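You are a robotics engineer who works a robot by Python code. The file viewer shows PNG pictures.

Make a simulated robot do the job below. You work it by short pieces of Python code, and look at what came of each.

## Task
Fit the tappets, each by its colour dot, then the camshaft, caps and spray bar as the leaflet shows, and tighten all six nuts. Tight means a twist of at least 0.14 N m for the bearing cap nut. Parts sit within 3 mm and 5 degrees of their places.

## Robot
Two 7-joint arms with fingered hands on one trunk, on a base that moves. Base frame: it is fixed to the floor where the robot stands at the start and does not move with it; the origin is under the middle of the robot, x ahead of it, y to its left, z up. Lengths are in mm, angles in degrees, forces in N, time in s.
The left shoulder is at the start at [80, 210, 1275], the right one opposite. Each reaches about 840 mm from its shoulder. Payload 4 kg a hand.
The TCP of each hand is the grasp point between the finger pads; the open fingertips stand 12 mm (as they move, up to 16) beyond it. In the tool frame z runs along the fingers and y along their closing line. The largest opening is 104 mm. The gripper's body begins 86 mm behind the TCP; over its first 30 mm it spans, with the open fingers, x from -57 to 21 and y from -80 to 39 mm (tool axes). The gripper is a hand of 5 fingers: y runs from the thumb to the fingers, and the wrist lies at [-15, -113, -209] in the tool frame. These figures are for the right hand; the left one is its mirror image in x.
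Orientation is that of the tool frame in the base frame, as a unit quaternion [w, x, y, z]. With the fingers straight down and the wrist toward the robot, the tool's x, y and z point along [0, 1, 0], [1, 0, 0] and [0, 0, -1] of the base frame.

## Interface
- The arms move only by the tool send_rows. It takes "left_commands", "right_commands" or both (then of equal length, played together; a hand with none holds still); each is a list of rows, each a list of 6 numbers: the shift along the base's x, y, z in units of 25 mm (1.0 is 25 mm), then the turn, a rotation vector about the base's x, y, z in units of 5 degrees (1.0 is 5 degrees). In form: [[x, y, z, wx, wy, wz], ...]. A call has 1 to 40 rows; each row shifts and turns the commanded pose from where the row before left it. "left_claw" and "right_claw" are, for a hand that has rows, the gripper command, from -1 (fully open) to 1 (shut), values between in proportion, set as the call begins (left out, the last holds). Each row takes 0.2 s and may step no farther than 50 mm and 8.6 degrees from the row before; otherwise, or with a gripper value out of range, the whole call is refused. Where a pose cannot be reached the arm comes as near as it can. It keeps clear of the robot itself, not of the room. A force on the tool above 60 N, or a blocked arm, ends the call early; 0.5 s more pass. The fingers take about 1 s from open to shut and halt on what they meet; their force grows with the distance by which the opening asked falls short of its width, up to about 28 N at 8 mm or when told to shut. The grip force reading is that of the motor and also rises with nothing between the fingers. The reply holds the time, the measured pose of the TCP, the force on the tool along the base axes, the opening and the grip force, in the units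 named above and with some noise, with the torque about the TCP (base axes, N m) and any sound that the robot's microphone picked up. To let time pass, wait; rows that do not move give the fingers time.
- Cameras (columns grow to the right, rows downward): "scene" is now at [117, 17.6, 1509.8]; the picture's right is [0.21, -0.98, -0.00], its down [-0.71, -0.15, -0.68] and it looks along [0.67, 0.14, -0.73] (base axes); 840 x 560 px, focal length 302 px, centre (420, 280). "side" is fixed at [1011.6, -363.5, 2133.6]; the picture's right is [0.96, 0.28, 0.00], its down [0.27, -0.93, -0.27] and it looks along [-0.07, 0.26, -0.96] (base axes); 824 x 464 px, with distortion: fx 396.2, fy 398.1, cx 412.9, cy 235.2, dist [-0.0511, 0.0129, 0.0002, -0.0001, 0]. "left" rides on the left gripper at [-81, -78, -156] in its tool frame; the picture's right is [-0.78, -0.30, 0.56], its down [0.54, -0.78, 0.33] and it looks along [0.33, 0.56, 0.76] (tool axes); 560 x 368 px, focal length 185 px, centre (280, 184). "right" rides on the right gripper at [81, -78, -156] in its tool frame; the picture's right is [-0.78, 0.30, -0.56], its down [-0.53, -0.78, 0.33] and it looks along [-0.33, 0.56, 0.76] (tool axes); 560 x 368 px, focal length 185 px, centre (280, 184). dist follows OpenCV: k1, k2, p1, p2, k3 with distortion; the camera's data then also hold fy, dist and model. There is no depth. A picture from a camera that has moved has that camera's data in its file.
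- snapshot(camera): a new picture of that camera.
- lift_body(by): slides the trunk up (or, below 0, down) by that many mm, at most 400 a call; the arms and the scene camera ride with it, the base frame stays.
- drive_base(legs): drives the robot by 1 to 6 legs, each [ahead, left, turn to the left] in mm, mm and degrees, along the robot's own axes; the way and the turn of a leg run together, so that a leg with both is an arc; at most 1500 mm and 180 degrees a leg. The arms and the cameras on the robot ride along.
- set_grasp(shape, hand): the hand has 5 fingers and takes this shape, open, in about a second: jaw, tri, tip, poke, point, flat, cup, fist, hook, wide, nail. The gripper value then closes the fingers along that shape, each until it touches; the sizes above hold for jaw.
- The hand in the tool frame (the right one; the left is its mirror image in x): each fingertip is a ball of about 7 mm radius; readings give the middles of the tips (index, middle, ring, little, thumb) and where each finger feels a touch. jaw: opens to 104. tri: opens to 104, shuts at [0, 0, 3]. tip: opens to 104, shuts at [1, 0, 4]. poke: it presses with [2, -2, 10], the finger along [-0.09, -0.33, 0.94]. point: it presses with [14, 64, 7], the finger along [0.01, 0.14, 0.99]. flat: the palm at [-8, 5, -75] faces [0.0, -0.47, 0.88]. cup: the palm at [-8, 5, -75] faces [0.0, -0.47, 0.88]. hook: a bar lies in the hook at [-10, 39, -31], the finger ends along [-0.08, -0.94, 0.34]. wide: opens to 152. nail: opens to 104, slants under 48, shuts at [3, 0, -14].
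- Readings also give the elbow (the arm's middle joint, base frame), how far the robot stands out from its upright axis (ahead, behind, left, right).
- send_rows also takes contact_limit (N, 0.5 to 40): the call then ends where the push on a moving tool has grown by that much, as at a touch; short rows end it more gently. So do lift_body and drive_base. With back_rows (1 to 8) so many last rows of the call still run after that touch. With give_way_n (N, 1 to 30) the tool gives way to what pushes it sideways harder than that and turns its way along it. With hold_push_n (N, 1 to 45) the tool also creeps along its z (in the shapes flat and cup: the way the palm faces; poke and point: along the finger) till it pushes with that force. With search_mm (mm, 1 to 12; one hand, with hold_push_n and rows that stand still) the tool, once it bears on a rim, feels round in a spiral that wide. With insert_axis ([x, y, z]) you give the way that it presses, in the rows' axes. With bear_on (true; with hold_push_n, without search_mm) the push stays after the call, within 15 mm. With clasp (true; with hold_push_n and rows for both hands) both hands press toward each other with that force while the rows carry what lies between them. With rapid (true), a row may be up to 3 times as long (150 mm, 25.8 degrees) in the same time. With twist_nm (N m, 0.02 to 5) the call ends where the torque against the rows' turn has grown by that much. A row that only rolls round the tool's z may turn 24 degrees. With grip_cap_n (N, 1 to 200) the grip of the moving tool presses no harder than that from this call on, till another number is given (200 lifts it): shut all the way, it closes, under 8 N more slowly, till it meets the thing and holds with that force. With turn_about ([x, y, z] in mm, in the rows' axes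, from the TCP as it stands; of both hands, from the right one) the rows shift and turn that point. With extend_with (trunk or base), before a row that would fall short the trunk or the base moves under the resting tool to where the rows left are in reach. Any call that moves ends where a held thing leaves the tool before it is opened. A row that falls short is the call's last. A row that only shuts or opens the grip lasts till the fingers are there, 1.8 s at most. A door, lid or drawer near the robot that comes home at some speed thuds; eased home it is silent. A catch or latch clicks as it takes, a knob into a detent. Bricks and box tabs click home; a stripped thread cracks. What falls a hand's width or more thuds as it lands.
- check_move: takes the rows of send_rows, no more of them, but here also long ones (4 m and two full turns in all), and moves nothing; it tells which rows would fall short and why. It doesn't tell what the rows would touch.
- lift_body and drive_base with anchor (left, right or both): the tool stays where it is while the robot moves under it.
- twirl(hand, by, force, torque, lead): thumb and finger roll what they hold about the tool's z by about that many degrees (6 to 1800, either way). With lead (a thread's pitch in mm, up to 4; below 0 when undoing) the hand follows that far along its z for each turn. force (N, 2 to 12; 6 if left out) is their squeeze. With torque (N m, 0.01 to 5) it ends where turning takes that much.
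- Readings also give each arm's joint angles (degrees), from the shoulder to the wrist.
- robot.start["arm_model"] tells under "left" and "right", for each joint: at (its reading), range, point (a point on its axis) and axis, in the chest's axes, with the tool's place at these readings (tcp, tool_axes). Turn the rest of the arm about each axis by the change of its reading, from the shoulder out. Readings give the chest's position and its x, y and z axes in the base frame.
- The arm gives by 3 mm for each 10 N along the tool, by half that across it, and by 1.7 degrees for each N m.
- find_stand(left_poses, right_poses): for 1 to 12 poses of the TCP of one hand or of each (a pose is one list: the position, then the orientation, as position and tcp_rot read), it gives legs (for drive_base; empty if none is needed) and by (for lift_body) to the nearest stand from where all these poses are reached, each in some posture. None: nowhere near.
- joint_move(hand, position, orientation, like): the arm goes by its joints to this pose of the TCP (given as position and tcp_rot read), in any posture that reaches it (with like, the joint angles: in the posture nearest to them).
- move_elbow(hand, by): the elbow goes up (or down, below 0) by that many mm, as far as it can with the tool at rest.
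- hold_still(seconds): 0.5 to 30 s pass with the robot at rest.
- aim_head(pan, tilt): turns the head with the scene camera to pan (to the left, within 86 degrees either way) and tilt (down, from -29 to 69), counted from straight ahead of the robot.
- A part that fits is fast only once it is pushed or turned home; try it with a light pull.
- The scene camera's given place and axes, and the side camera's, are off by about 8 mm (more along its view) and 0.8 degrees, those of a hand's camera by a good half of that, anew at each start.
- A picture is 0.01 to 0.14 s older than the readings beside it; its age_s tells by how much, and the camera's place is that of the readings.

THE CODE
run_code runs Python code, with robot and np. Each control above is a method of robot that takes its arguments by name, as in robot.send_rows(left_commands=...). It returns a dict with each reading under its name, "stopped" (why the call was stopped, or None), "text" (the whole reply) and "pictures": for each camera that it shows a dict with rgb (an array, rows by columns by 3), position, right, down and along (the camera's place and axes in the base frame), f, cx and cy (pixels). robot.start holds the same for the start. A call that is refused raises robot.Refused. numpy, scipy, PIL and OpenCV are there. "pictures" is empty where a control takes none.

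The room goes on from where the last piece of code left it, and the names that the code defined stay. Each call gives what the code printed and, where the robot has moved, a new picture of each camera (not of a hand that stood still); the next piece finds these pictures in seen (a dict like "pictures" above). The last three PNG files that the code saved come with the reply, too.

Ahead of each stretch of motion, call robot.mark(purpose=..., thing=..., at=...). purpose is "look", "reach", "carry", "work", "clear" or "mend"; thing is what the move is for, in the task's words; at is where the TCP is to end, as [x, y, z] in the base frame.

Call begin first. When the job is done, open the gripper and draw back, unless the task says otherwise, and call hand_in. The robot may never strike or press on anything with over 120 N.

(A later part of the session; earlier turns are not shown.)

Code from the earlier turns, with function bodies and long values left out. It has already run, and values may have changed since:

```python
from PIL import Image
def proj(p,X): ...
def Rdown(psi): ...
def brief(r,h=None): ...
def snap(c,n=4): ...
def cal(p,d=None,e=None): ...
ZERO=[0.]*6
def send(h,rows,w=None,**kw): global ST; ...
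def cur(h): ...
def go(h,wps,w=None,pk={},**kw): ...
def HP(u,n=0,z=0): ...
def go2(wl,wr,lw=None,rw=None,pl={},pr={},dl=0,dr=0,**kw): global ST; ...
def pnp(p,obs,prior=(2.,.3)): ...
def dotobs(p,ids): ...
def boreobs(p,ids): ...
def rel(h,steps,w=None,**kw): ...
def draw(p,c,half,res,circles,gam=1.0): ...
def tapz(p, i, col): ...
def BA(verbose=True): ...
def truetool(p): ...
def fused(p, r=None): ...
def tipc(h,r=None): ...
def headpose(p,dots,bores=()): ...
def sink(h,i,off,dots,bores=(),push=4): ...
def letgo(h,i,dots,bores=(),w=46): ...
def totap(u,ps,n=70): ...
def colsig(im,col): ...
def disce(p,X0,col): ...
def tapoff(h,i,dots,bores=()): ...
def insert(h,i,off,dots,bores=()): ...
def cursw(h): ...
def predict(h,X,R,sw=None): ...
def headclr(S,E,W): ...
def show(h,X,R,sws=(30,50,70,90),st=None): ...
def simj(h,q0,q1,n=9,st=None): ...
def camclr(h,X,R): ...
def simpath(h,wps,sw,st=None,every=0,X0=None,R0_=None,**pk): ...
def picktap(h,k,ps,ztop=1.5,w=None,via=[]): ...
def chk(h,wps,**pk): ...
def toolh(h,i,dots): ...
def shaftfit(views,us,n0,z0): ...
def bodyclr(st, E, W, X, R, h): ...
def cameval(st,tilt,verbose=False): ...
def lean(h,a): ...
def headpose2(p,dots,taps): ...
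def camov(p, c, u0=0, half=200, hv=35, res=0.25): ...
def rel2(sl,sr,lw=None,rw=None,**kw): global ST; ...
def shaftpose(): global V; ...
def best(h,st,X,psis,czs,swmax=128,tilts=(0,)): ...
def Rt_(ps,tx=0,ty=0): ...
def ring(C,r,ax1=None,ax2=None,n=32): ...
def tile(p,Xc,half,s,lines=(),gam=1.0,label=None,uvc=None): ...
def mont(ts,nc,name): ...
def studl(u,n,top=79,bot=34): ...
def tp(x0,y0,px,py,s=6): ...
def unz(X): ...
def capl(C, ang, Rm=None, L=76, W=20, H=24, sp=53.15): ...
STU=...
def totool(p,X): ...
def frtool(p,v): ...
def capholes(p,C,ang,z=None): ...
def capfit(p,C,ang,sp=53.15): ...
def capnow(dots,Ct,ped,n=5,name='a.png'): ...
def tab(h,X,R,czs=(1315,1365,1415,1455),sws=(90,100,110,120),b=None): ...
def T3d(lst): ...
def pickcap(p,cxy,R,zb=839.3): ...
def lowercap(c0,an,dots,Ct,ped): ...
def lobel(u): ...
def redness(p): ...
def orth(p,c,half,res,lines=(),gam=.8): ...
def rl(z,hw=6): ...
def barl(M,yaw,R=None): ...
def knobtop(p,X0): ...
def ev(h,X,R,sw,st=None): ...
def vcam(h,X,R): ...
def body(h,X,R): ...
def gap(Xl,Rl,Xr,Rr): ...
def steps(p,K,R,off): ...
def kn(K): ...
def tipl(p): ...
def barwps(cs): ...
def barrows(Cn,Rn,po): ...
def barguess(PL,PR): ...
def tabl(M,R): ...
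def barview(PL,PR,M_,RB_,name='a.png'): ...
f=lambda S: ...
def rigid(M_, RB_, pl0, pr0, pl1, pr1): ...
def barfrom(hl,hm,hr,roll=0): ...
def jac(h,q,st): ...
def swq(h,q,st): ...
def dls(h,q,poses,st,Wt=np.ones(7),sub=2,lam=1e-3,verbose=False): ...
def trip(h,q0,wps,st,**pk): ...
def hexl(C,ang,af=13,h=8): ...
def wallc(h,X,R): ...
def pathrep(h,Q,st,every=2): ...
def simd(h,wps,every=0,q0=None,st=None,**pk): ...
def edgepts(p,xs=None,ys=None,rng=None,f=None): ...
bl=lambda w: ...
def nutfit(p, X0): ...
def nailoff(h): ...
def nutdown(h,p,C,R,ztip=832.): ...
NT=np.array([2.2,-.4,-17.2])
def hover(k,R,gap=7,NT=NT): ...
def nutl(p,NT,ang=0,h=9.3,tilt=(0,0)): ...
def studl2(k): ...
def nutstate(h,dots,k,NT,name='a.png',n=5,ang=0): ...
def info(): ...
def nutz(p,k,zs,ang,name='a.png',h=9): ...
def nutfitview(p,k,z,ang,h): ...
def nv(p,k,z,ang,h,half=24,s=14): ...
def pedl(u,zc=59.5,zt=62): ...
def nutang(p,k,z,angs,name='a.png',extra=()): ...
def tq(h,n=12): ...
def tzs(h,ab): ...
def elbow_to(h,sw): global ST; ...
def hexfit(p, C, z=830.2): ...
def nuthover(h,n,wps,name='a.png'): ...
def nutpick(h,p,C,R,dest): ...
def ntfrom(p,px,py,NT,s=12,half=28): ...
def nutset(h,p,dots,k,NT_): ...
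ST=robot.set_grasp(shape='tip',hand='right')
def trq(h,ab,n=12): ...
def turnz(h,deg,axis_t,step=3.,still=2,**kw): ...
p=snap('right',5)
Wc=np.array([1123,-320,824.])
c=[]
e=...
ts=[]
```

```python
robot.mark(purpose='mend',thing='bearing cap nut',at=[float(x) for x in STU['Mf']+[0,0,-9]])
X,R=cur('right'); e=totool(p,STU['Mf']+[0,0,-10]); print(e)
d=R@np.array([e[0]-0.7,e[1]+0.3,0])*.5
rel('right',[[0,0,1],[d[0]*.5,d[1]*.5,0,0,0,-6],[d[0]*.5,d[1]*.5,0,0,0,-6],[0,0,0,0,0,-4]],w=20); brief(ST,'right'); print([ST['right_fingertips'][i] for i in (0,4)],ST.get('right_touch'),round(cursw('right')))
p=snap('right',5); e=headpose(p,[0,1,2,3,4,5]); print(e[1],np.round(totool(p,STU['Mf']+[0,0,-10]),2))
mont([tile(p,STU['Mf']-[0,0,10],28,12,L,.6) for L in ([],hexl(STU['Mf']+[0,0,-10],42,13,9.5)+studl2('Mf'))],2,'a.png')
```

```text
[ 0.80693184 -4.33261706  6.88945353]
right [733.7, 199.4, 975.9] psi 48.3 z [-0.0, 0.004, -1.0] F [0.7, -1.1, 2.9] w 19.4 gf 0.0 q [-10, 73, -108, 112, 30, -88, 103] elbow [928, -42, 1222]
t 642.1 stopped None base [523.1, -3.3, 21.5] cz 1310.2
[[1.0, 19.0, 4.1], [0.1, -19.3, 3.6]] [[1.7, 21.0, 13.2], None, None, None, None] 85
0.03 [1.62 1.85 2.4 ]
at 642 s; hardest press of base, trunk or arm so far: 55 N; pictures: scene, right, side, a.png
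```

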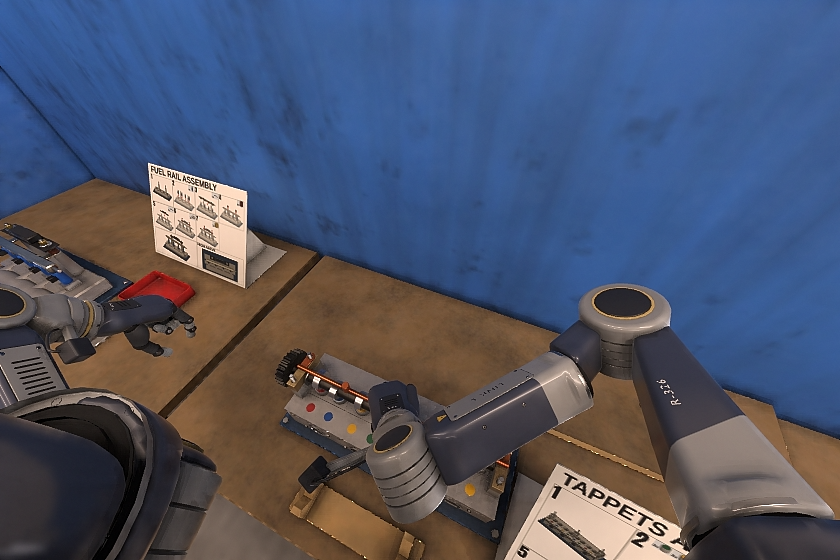

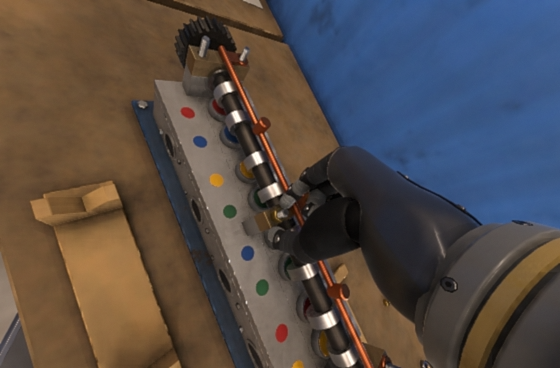

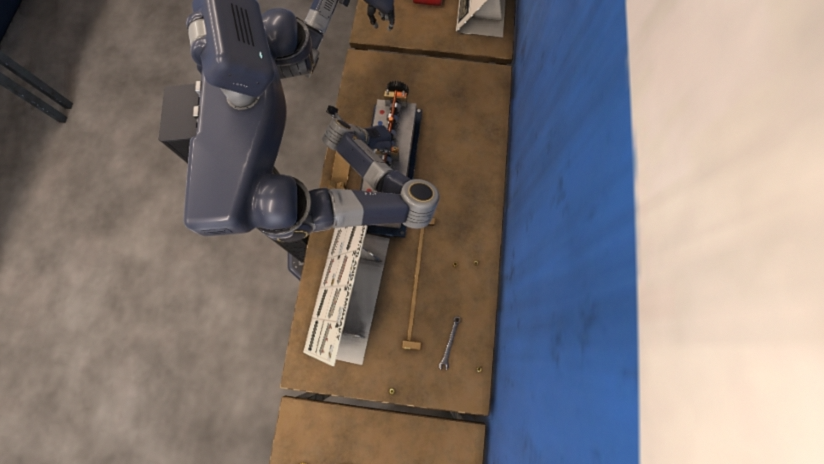

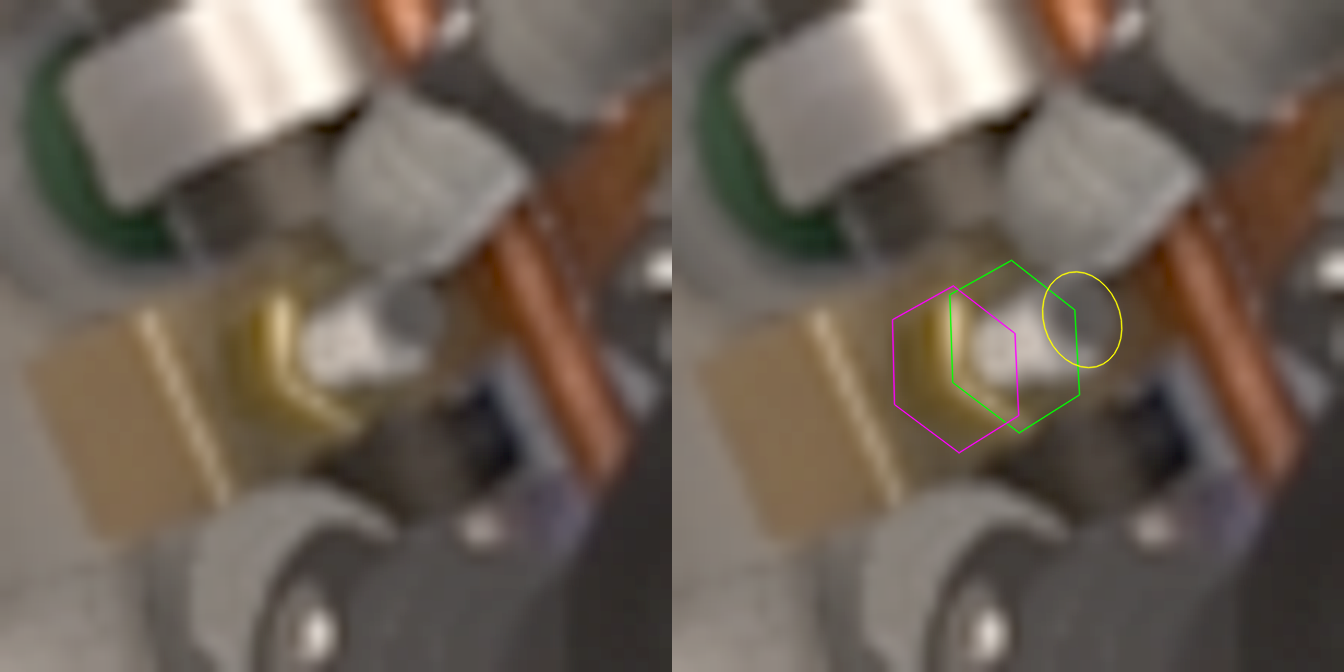

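```python
X,R=cur('right'); m,Q=simd('right',[(X,Rdown(0))],3)
if m[0]>60:
    robot.mark(purpose='work',thing='bearing cap nut',at=[float(x) for x in X])
    d=R@np.array([1.0,1.4,0])
    rel('right',[d,[0,0,0],[0,0,0],[0,0,0]],w=0,grip_cap_n=18,hold_push_n=4); brief(ST,'right'); print([ST['right_fingertips'][i] for i in (0,4)],ST.get('right_touch'),ST['right_wrist_torque'])
    p=snap('right',5); e=headpose(p,[0,1,2,3,4,5]); v=totool(p,STU['Mf']+[0,0,-10]); print(e[1],np.round(v,2))
    for dg in (-8,-8):
        t=turnz('right',dg,v,step=2,still=1,hold_push_n=4)
    p=snap('right',5); e=headpose(p,[0,1,2,3,4,5]); v=totool(p,STU['Mf']+[0,0,-10]); print(e[1],np.round(v,2))
    ts=nutang(p,'Mf',-10,[42,37,32,27,22])
```

```text
0 [732 200 977] tilt 0 sw 84 [ -10   72 -108  112   30  -90  105] [ 85 166  25  90 160 170 391   8]
3 [733 200 976] tilt 0 sw 78 [ -18   67 -101  106   33 -105  118] [ 80 182  10 105 150 168 390   7]
6 [726 206 974] tilt 2 sw 72 [ -25   64  -94   97   38 -114  133] [ 62 195   1 114 137 170 398  10]
8 [726 206 973] tilt 2 sw 75 [ -26   67  -95   94   43 -114  139] [ 73 197   1 114 149 170 399  10]
rows 9 min arm,hand,margin,|q6|,head,cam,wall,stud [ 62 166   1  90 137 167 390   7]
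right [733.8, 201.7, 977.2] psi 48.5 z [-0.0, 0.004, -1.0] F [-1.1, -1.8, 3.4] w 7.4 gf 6.0 q [-10, 73, -108, 112, 30, -88, 103] elbow [929, -39, 1225]
t 643.4 stopped None base [523.1, -3.2, 21.5] cz 1310.3
[[1.8, 13.8, 5.9], [0.0, -12.2, 2.8]] [[2.1, 16.5, 13.7], None, None, None, None] [0.04, -0.06, -0.03]
0.03 [0.1 0.5 2.8]
psi 40.1 [735.3, 201.9, 976.8] Tz -0.136 [0.01, -0.05, -0.14] [3.7, -7.1, 6.0] w 6.3 15.9 [[3.5, 11.6, 5.1], [-0.4, -12.3, 3.1]] [[6.6, 13.3, 13.1], None] None ["right joints allow a turn about the tool's z of: [80.0, -80.0]"]
psi 31.9 [736.2, 202.4, 981.3] Tz 0.032 [0.06, -0.11, 0.03] [6.3, 0.6, 1.3] w 4.9 18.2 [[4.2, 5.5, 0.9], [-4.3, -5.8, 0.4]] [[2.5, 4.9, 8.9], [-0.9, -6.7, 9.7]] None ["right joints allow a turn about the tool's z of: [70.0, -80.0]"]
0.02 [ 1.87 -2.84  7.88]
at 646 s; hardest press of base, trunk or arm so far: 55 N; pictures: scene, right, side, a.png
```

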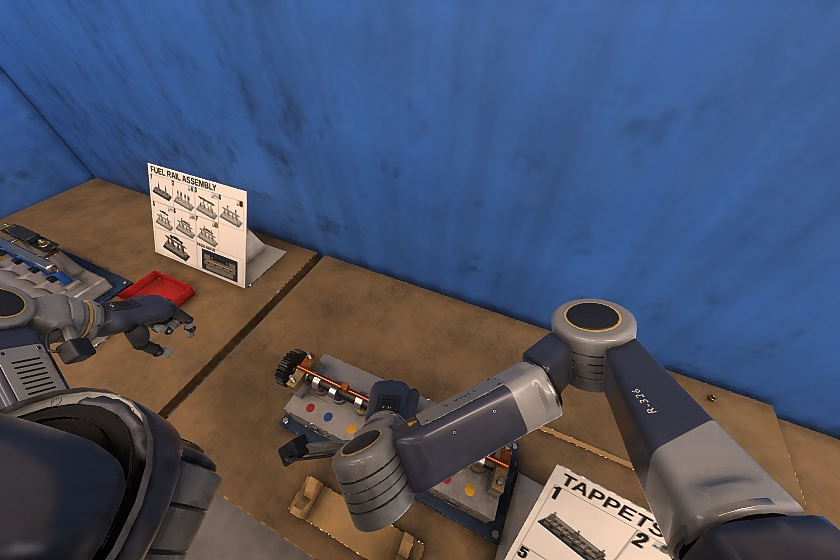

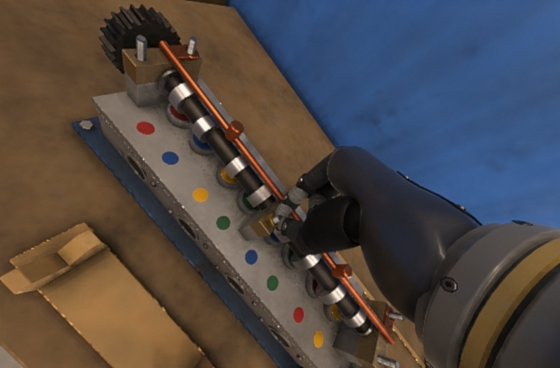

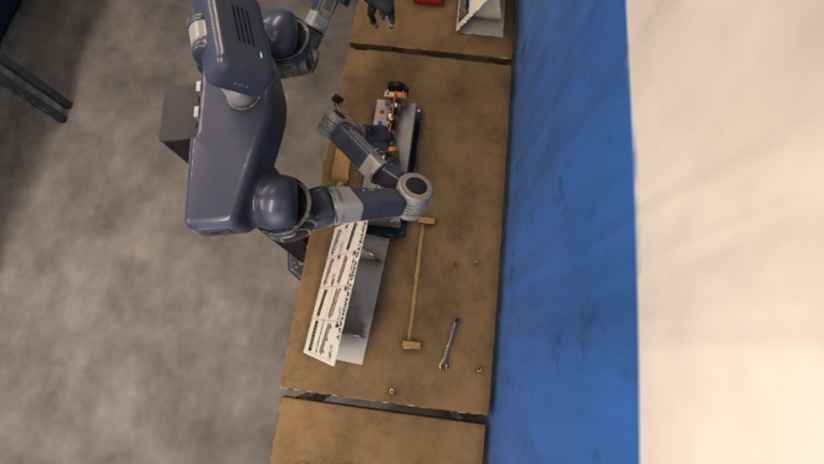

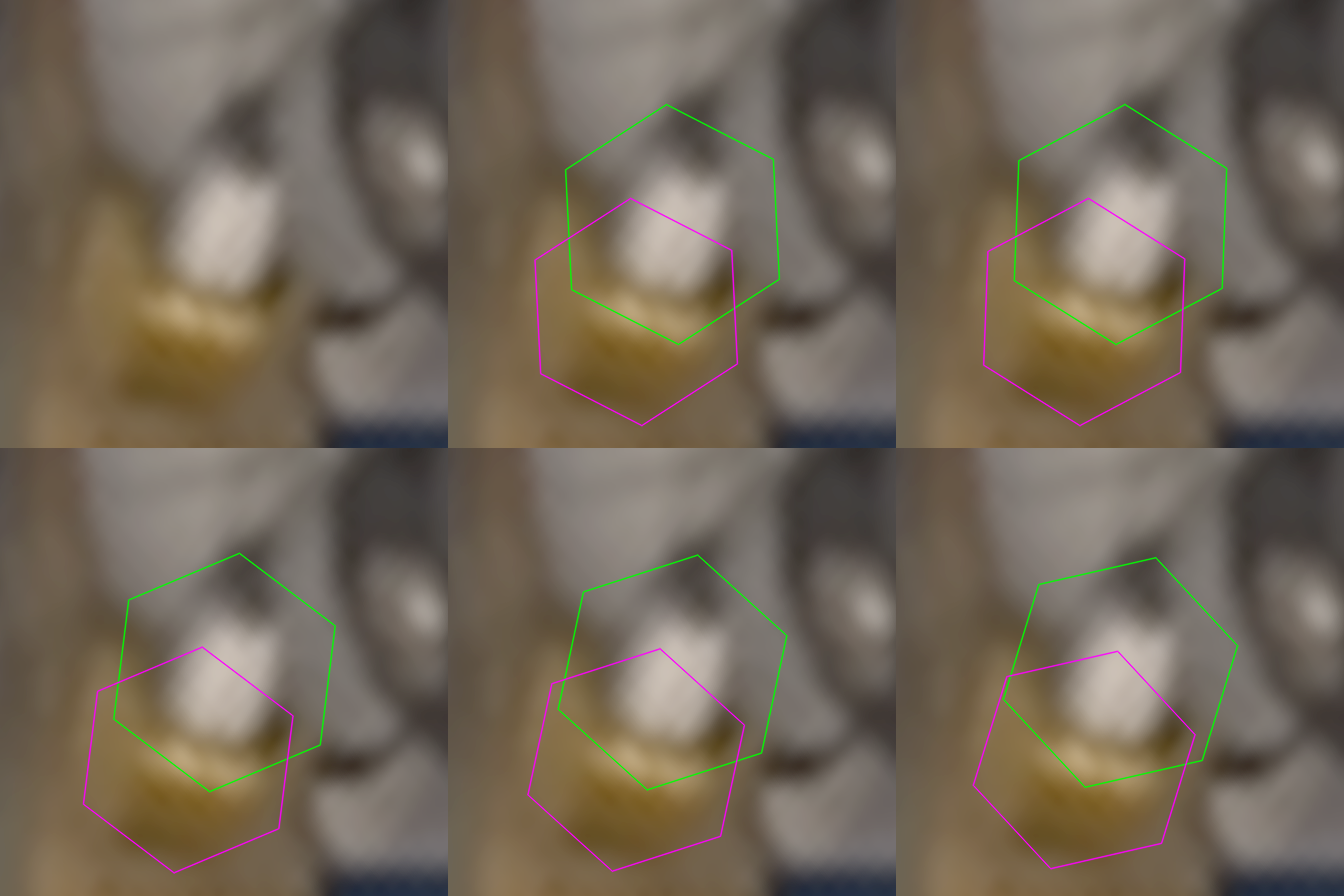

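```python
X,R=cur('right'); off=X-truetool(p)[0]; print(off,cursw('right'))
R1=Rdown(47); Xn=STU['Mf']+[0,0,-10]-R1@NT+off; print(Xn)
robot.mark(purpose='mend',thing='bearing cap nut',at=[float(x) for x in Xn])
go('right',[(np.r_[Xn[:2],986],R1)],w=24)
elbow_to('right',104)
ST=robot.set_grasp(shape='nail',hand='right'); brief(ST,'right')
send('right',[ZERO]*2,w=20)
X,R=cur('right'); go('right',[(Xn+[0,0,4],R1)]); print([ST['right_fingertips'][i] for i in (0,4)],ST.get('right_touch'),round(cursw('right')))
p=snap('right',5); e=headpose(p,[0,1,2,3,4,5]); print(e[1],np.round(totool(p,STU['Mf']+[0,0,-10]),2))
mont([tile(p,STU['Mf']-[0,0,10],28,12,L,.6) for L in ([],hexl(STU['Mf']+[0,0,-10],42,13,9.5)+studl2('Mf'))],2,'a.png')
```

```text
[-1.0083524   0.14806022 -0.354039  ] 78.73371648679932
[734.72625104 201.31825926 956.19679476]
right [731.6, 200.2, 986.6] psi 47.2 z [0.003, -0.01, -1.0] F [-0.1, 0.4, -0.1] w 24.8 gf 0.0 q [-10, 72, -106, 112, 31, -91, 102] elbow [929, -36, 1220]
t 647.8 stopped None base [523.1, -3.2, 21.5] cz 1312.3
swivel 105
right [731.7, 200.3, 986.5] psi 47.1 z [0.003, -0.01, -1.0] F [0.3, -0.5, 0.3] w 95.7 gf 0.1 q [-17, 90, -116, 113, 43, -80, 117] elbow [919, -2, 1314]
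t 649.9 stopped None base [523.1, -3.2, 21.5] cz 1308.6
right [735.9, 199.9, 962.6] psi 46.8 z [0.0, 0.006, -1.0] F [1.2, -1.3, 4.1] w 21.4 gf 0.1 q [-17, 85, -121, 110, 37, -78, 119] elbow [919, 2, 1299]
t 653.3 stopped None base [523.2, -3.3, 21.5] cz 1316.6
[[3.5, 17.0, -14.1], [3.6, -17.7, -15.5]] None 105
0.03 [  3.75  -0.77 -12.64]
at 653 s; hardest press of base, trunk or arm so far: 55 N; pictures: scene, right, side, a.png
```

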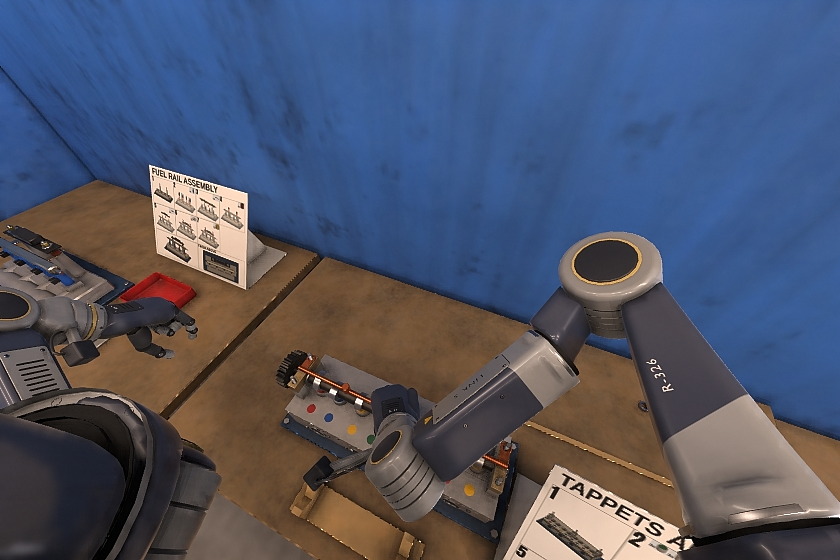

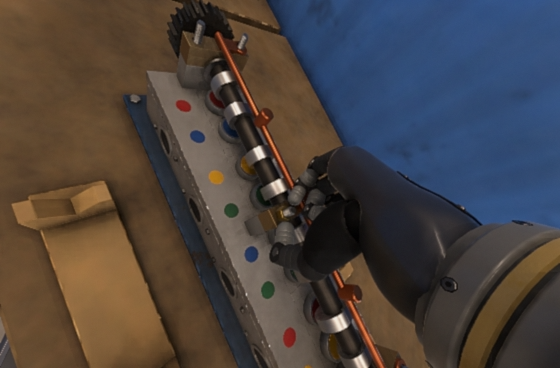

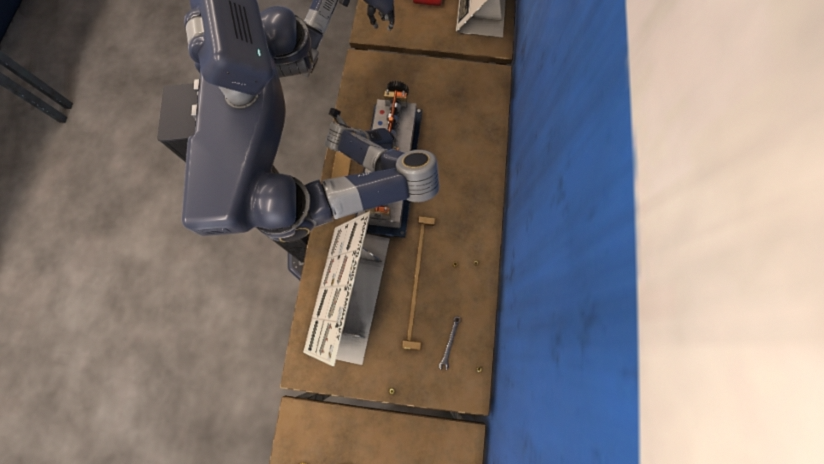

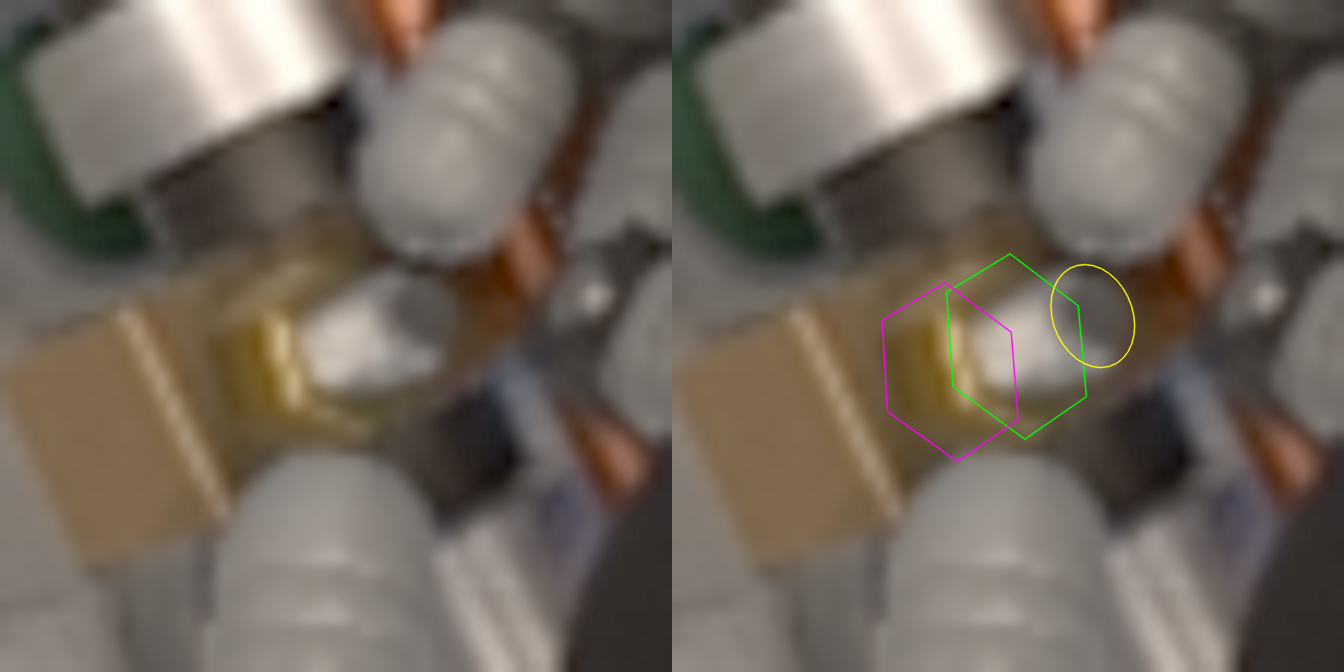

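```python
X,R=cur('right'); T=R.T@np.array(ST['right_wrist_torque']); F=R.T@np.array(ST['right_force']); print(T,F)
for z in (-10,-20,-30):
    # r x F = T, with r_z=z
    ry=(T[0]*1000+z*F[1])/F[2]; rx=(z*F[0]-T[1]*1000)/F[2]; print(z,round(rx),round(ry))
print('Mr stud top in tool',np.round(totool(p,STU['Mr'])), 'pipe',[np.round(totool(p,HP(u,-1,67))) for u in (0,20,40)])
mont([tile(p,frtool(p,[-10,15,-20]),60,6,L,.45) for L in ([],studl2('Mf')+studl2('Mr'))],2,'a.png')
```

```text
[-0.00319031  0.09889531  0.01046612] [-1.74793439 -0.10702905 -4.10770863]
-10 20 1
-20 16 0
-30 11 0
Mr stud top in tool [-29.  41. -23.] pipe [array([-12.,  20., -11.]), array([  4.,  32., -10.]), array([ 20.,  44., -10.])]
at 653 s; hardest press of base, trunk or arm so far: 55 N; pictures: a.png
```

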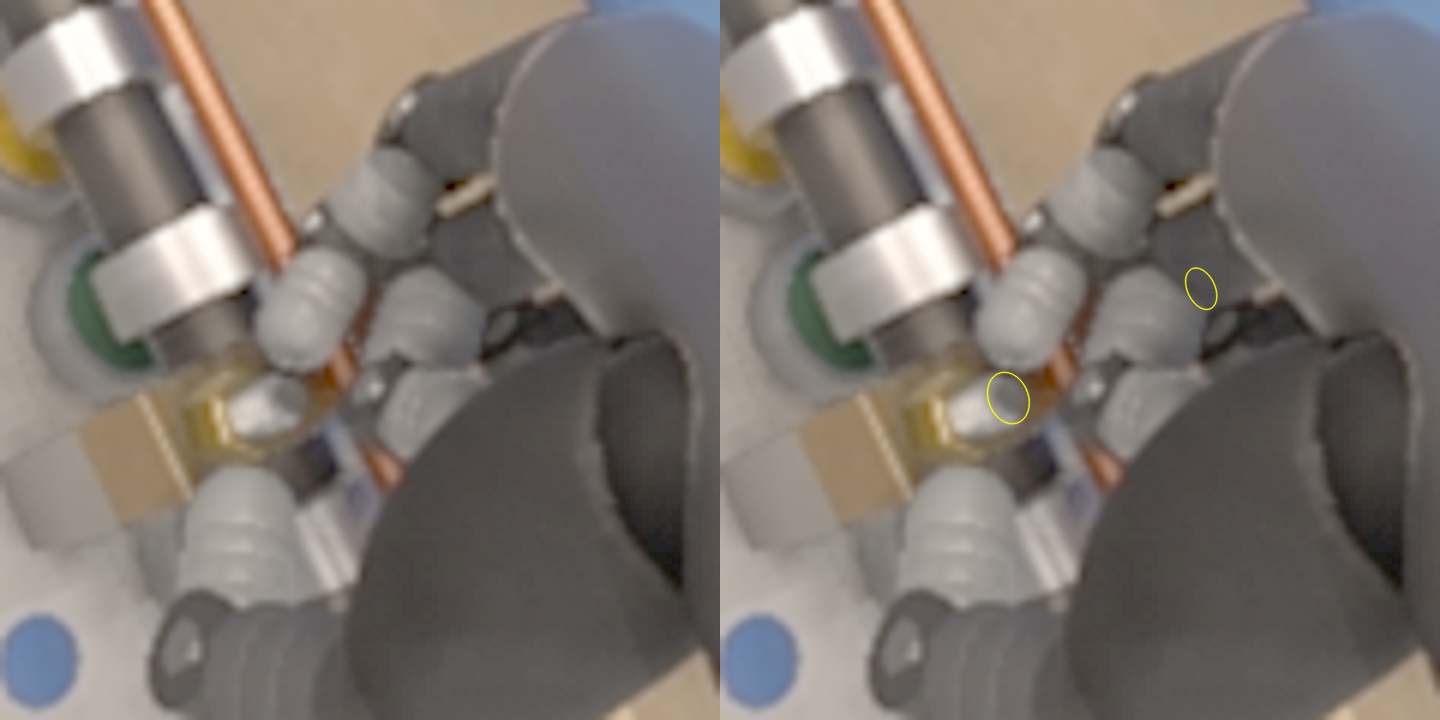

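```python
ST=robot.hold_still(seconds=0.5); brief(ST,'right'); print(ST['right_wrist_torque'],ST['right_fingertips'],ST.get('right_touch'),info())
X,R=cur('right'); T=R.T@np.array(ST['right_wrist_torque']); F=R.T@np.array(ST['right_force']); print(T,F)
```

```text
right [736.0, 199.7, 962.6] psi 46.8 z [0.003, 0.007, -1.0] F [1.7, -3.9, 12.1] w 21.4 gf 0.0 q [-17, 85, -121, 110, 37, -78, 119] elbow [919, 2, 1299]
t 653.8 stopped None base [523.1, -3.3, 21.5] cz 1316.4
[0.34, -0.39, -0.23] [[3.8, 18.3, -14.3], [-8.9, -4.0, -46.8], [-25.0, -7.3, -54.5], [-37.5, -9.1, -62.1], [3.6, -17.7, -15.5]] None []
[-0.51547634 -0.05345922  0.22809265] [ -3.87266929  -1.59071316 -12.12361597]
at 654 s; hardest press of base, trunk or arm so far: 55 N; pictures: scene, side
```

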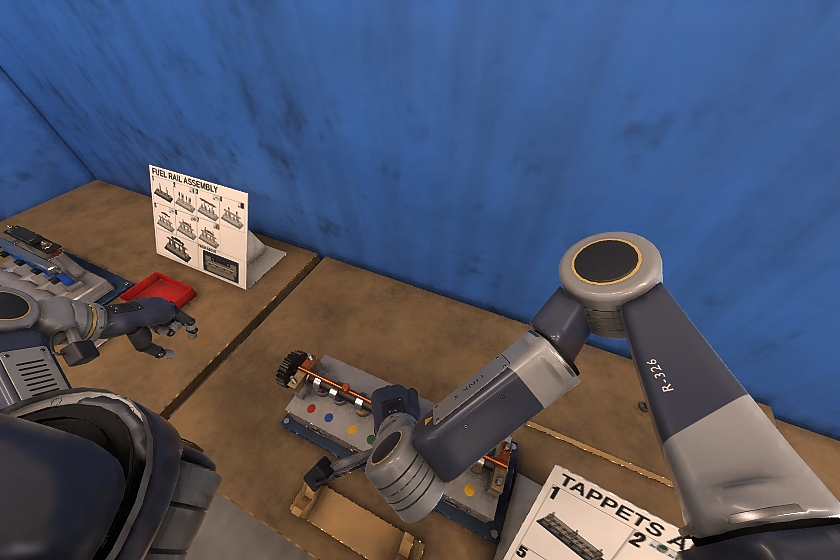

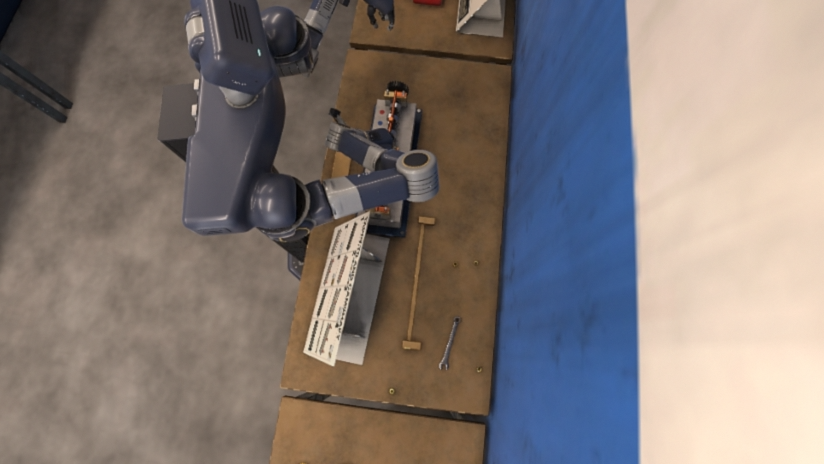

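```python
X,R=cur('right')
for ps in (120,108,95,80,70):
    print(ps,[ev('right',Xn,Rdown(ps),sw) for sw in (75,85,95)])
m,Q=simd('right',[(Xn+[0,0,12],Rdown(52),8),(Xn+[0,0,10],Rdown(95),8),(Xn+[0,0,3],Rdown(104))],2)
```

```text
120 [(60, 123, 44, 128, 145, [14, 63, -103, 102, 66, -48, -8]), (77, 123, 39, 138, 145, [12, 71, -108, 102, 69, -41, -4]), (91, 123, 34, 145, 145, [9, 78, -113, 102, 72, -34, 0])]
108 [(50, 113, 40, 125, 153, [15, 63, -105, 107, 51, -49, 14]), (68, 113, 37, 135, 153, [12, 70, -110, 107, 52, -42, 21]), (82, 113, 32, 142, 153, [9, 78, -115, 107, 52, -36, 29])]
95 [(43, 110, 37, 124, 153, [13, 62, -107, 110, 37, -53, 37]), (61, 110, 35, 135, 153, [10, 70, -112, 110, 37, -48, 45]), (76, 110, 30, 141, 153, [7, 78, -117, 110, 37, -43, 54])]
80 [(40, 117, 35, 125, 153, [9, 62, -109, 112, 26, -63, 60]), (60, 117, 34, 137, 153, [5, 70, -113, 112, 28, -59, 68]), (77, 117, 29, 142, 153, [2, 78, -118, 112, 28, -56, 77])]
70 [(40, 129, 35, 126, 152, [4, 62, -109, 112, 22, -71, 73]), (62, 129, 34, 138, 152, [1, 70, -113, 112, 25, -68, 81]), (81, 129, 29, 146, 152, [-2, 78, -118, 112, 27, -64, 89])]
0 [734 201 964] tilt 0 sw 105 [ -16   86 -121  110   37  -77  118] [123 159  26  77 160 159 389   6]
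2 [735 201 968] tilt 0 sw 109 [ -13   89 -123  113   34  -67  110] [120 147  24  67 162 161 390   2]
4 [735 201 967] tilt 0 sw 114 [  -9   92 -126  113   31  -54  100] [113 129  21  54 157 161 394   3]
6 [735 201 967] tilt 0 sw 120 [  -6   96 -129  112   29  -39   90] [109 117  18  39 151 161 398   3]
8 [735 201 963] tilt 0 sw 126 [  -6   99 -133  109   29  -26   83] [109 113  14  26 148 158 388   7]
10 [735 201 959] tilt 0 sw 128 [  -7  100 -135  108   28  -21   80] [109 112  12  21 147 155 379   5]
rows 11 min arm,hand,margin,|q6|,head,cam,wall,stud [108 112  12  21 147 155 379   2]
at 654 s; hardest press of base, trunk or arm so far: 55 N; pictures: none, as the robot has not moved
```

```python
robot.mark(purpose='mend',thing='bearing cap nut',at=[float(x) for x in Xn])
rel('right',[[0,0,4],[0,0,3]]); elbow_to('right',78)
R1=Rdown(104); Xn=STU['Mf']+[0,0,-10]-R1@NT+[0,0,0.5]
wps=[(Xn+[0,0,9],Rdown(88),8),(Xn+[0,0,3],R1)]
m,Q=simd('right',wps,3)
if m[0]>55:
    go('right',wps); print([ST['right_fingertips'][i] for i in (0,4)],ST.get('right_touch'),round(cursw('right')),ST['right_wrist_torque'])
    p=snap('right',5); e=headpose(p,[0,1,2,3,4,5]); print(e[1],np.round(totool(p,STU['Mf']+[0,0,-10]),2))
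    mont([tile(p,STU['Mf']-[0,0,10],28,12,L,.6) for L in ([],hexl(STU['Mf']+[0,0,-10],42,13,9.5)+studl2('Mf'))],2,'a.png')
```

```text
swivel 79
0 [734 202 966] tilt 0 sw 80 [  -7   67 -108  110   25  -87   99] [ 67 161  28  87 146 160 389   4]
3 [735 202 966] tilt 0 sw 86 [  -1   72 -112  113   27  -71   85] [ 74 138  34  71 150 160 392   4]
6 [736 203 966] tilt 0 sw 96 [   4   80 -116  112   33  -49   66] [ 85 118  31  49 151 159 397   4]
9 [736 203 961] tilt 0 sw 107 [   4   87 -122  108   43  -32   51] [ 97 114  25  32 148 155 380   6]
10 [736 203 960] tilt 0 sw 108 [   3   87 -122  108   44  -30   50] [ 99 114  25  30 148 154 378   5]
rows 11 min arm,hand,margin,|q6|,head,cam,wall,stud [ 67 114  25  30 146 154 378   4]
right [735.2, 203.2, 961.3] psi 104.1 z [-0.002, 0.004, -1.0] F [0.1, 0.2, -1.2] w 20.9 gf 0.0 q [3, 87, -122, 108, 44, -31, 50] elbow [961, -94, 1310]
t 658.0 stopped None base [523.1, -3.2, 21.5] cz 1316.9
[[3.8, 18.3, -14.3], [3.6, -17.7, -15.5]] None 108 [0.04, 0.0, 0.04]
0.03 [  0.46  -0.16 -13.68]
at 658 s; hardest press of base, trunk or arm so far: 55 N; pictures: scene, right, side, a.png
```

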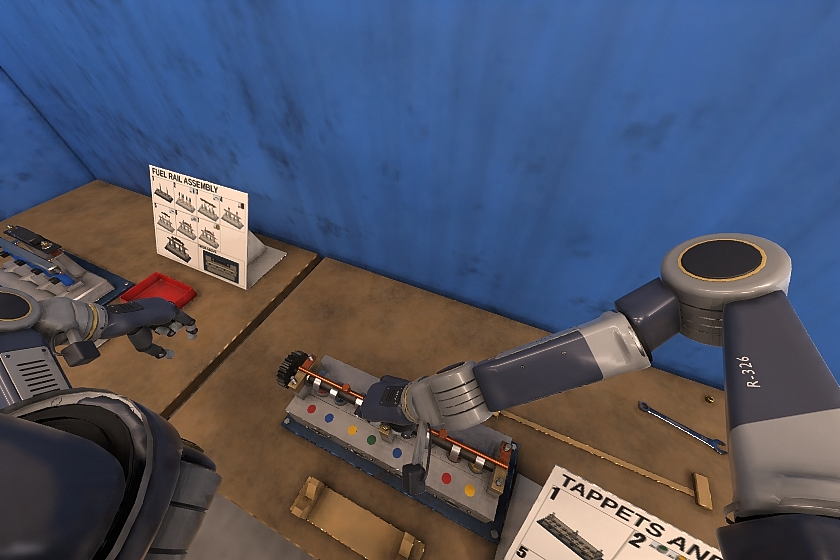

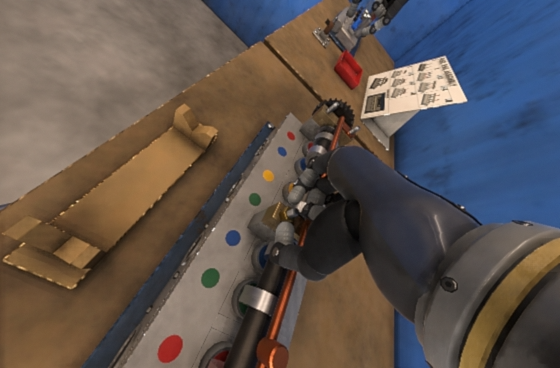

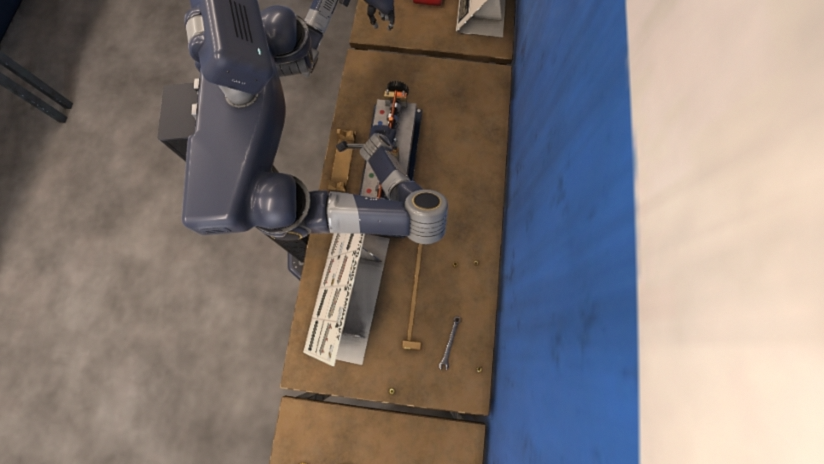

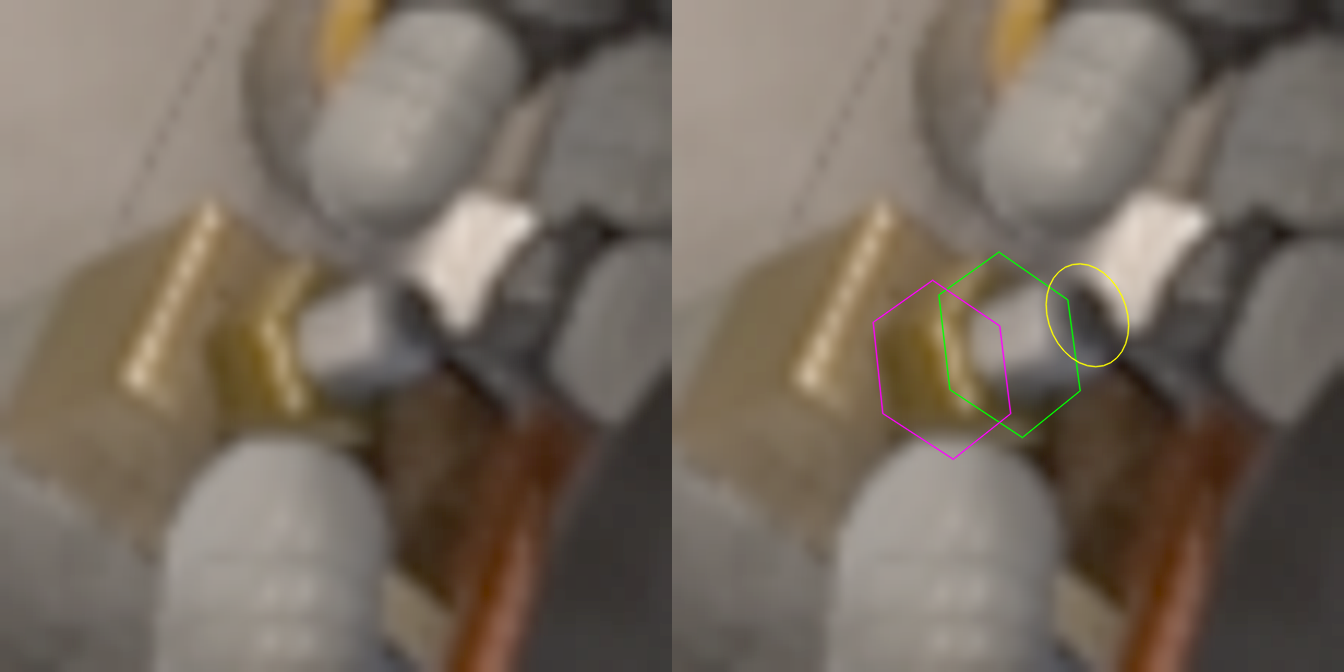

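```python
X,R=cur('right'); d=R@np.array([-2.0,0,2.2])
robot.mark(purpose='work',thing='bearing cap nut',at=[float(x) for x in X+d])
rel('right',[d,[0,0,0]]); brief(ST,'right'); print(ST.get('right_touch'))
send('right',[ZERO]*5,w=0,grip_cap_n=16); brief(ST,'right'); print([ST['right_fingertips'][i] for i in (0,4)],ST.get('right_touch'),ST['right_wrist_torque'])
p=snap('right',5); e=headpose(p,[0,1,2,3,4,5]); v=totool(p,STU['Mf']+[0,0,-10]); print(e[1],np.round(v,2))
ts=[nutang(p,'Mf',-10,[45],None)[1]]
if ST['right_gripper_force']>10 and ST['right_grip_width']>7:
  for dg in (-6,-6,-6):
    t=turnz('right',dg,v,step=2,still=1)
    p=snap('right',5); e=headpose(p,[0,1,2,3,4,5]); v=totool(p,STU['Mf']+[0,0,-10]); print(e[1],np.round(v,2)); ts.append(nutang(p,'Mf',-10,[45],None)[1])
    if v[2]>-14.5: break
mont(ts,2,'a.png')
```

```text
right [736.8, 203.2, 959.1] psi 103.9 z [-0.002, 0.002, -1.0] F [0.3, 0.6, 0.2] w 20.9 gf 0.2 q [3, 87, -122, 107, 44, -30, 50] elbow [965, -94, 1312]
t 658.8 stopped None base [523.1, -3.2, 21.5] cz 1317.0
None
right [737.7, 205.3, 959.4] psi 103.7 z [-0.0, 0.002, -1.0] F [0.8, 2.9, 0.8] w 7.9 gf 16.2 q [3, 87, -122, 107, 44, -30, 50] elbow [965, -94, 1312]
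t 660.6 stopped None base [523.1, -3.2, 21.5] cz 1317.0
[[10.2, 9.6, -12.9], [2.4, -12.2, -16.0]] [[9.4, 4.3, -8.7], None, None, None, [5.7, -6.6, -12.4]] [0.02, 0.02, -0.06]
0.02 [  4.28  -0.87 -15.7 ]
psi 98.3 [736.0, 204.9, 959.3] Tz 0.098 [0.05, 0.02, 0.08] [-2.2, 3.6, 0.2] w 7.8 15.7 [[3.3, 11.2, -12.4], [4.1, -13.3, -15.9]] [[0.9, 6.0, -8.1], [3.8, -7.3, -13.5]] None ["right joints allow a turn about the tool's z of: [140.0, -30.0]"]
0.04 [  2.24  -1.22 -15.82]
psi 92.3 [736.4, 204.7, 959.2] Tz 0.093 [0.05, 0.07, 0.09] [0.2, 1.3, 1.4] w 8.4 16.0 [[3.3, 11.2, -12.4], [4.1, -13.3, -15.9]] [[0.9, 6.1, -7.9], [5.6, -8.0, -12.1]] None ["right joints allow a turn about the tool's z of: [130.0, -30.0]"]
0.03 [  2.46  -1.31 -15.8 ]
psi 86.1 [736.4, 204.4, 959.3] Tz 0.149 [0.06, 0.02, 0.15] [0.5, -0.1, 1.8] w 9.0 16.0 [[3.3, 11.2, -12.4], [3.4, -12.5, -15.8]] [[1.8, 6.0, -7.5], [4.7, -8.8, -12.0]] None ["right joints allow a turn about the tool's z of: [120.0, -40.0]"]
0.03 [  2.26  -1.33 -15.77]
at 664 s; hardest press of base, trunk or arm so far: 55 N; pictures: scene, right, side, a.png
```

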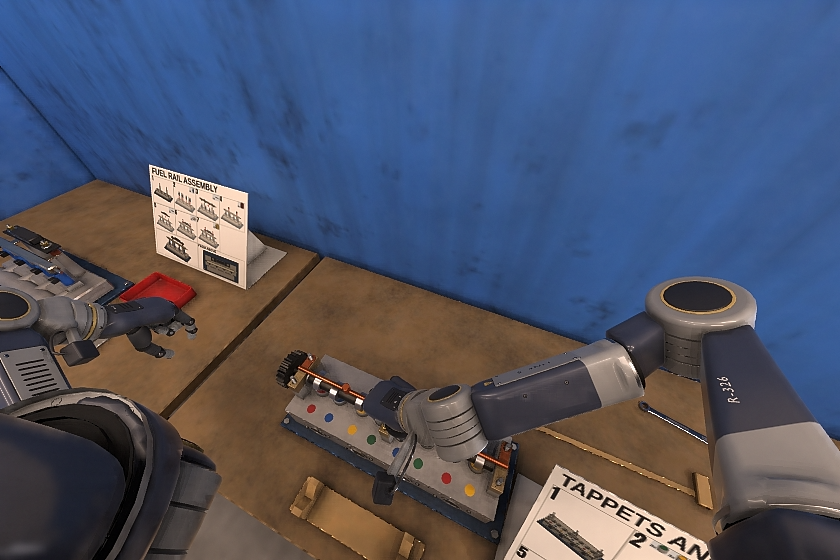

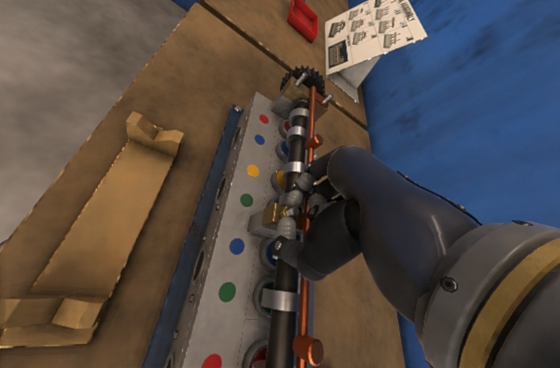

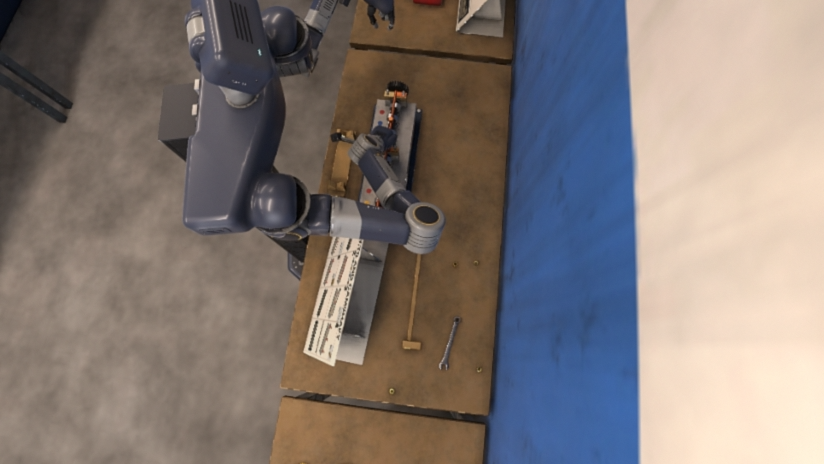

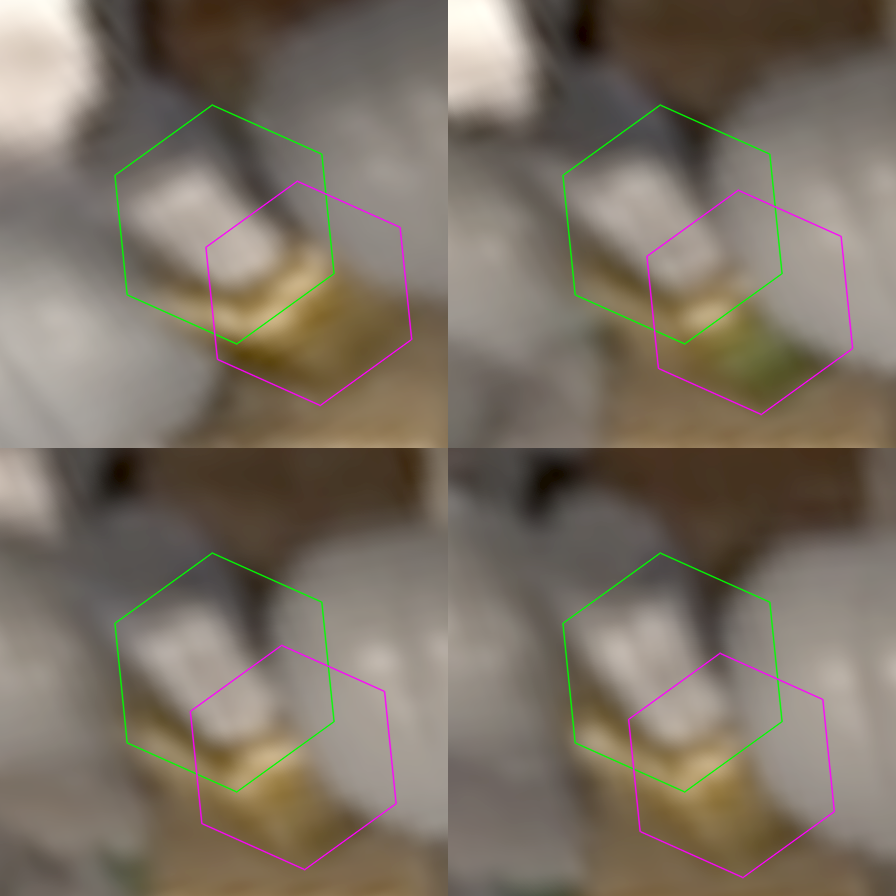

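```python
send('right',[ZERO]*3,w=0,grip_cap_n=200); brief(ST,'right'); print([ST['right_fingertips'][i] for i in (0,4)],ST.get('right_touch'),ST['right_wrist_torque'])
ts=[]
for dg in (-5,-5,-5):
    t=turnz('right',dg,v,step=2,still=2)
    p=snap('right',5); e=headpose(p,[0,1,2,3,4,5]); v=totool(p,STU['Mf']+[0,0,-10]); print(e[1],np.round(v,2)); ts.append(nutang(p,'Mf',-10,[45],None)[1])
    if v[2]>-14 or t>0.24 or t<0.08: break
mont(ts,2,'a.png')
```

```text
right [736.3, 204.6, 959.5] psi 86.2 z [-0.006, 0.008, -1.0] F [1.1, -0.3, 1.1] w 8.4 gf 28.5 q [4, 77, -116, 111, 31, -50, 67] elbow [960, -102, 1254]
t 664.5 stopped None base [523.1, -3.2, 21.5] cz 1315.8
[[3.3, 11.2, -12.4], [3.4, -12.5, -15.8]] [[0.7, 6.0, -7.5], None, None, None, [5.2, -7.1, -11.0]] [0.02, 0.02, 0.12]
psi 81.4 [736.3, 204.6, 959.0] Tz 0.171 [0.03, 0.02, 0.17] [0.0, 0.4, 1.2] w 7.9 28.1 [[3.3, 11.2, -12.4], [3.4, -12.5, -15.8]] [[1.3, 6.2, -8.1], [5.5, -7.9, -11.7]] None ["right joints allow a turn about the tool's z of: [120.0, -40.0]"]
0.02 [  2.19  -1.6  -15.48]
psi 76.2 [736.1, 204.3, 959.0] Tz 0.143 [0.03, 0.04, 0.14] [0.6, 1.3, 2.1] w 8.0 28.4 [[3.3, 11.2, -12.4], [2.8, -12.9, -16.0]] [[1.5, 6.2, -6.5], [3.9, -8.5, -10.8]] None ["right joints allow a turn about the tool's z of: [110.0, -50.0]"]
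0.03 [  1.81  -1.52 -15.47]
psi 71.2 [735.5, 203.4, 959.8] Tz 0.135 [0.02, 0.01, 0.13] [0.4, 2.4, 3.8] w 8.0 27.8 [[3.3, 11.2, -12.4], [1.7, -12.7, -14.8]] [[3.1, 6.2, -8.5], [5.4, -7.6, -10.5]] None ["right joints allow a turn about the tool's z of: [110.0, -50.0]"]
0.03 [  2.51  -1.59 -15.37]
at 668 s; hardest press of base, trunk or arm so far: 55 N; pictures: scene, right, side, a.png
```

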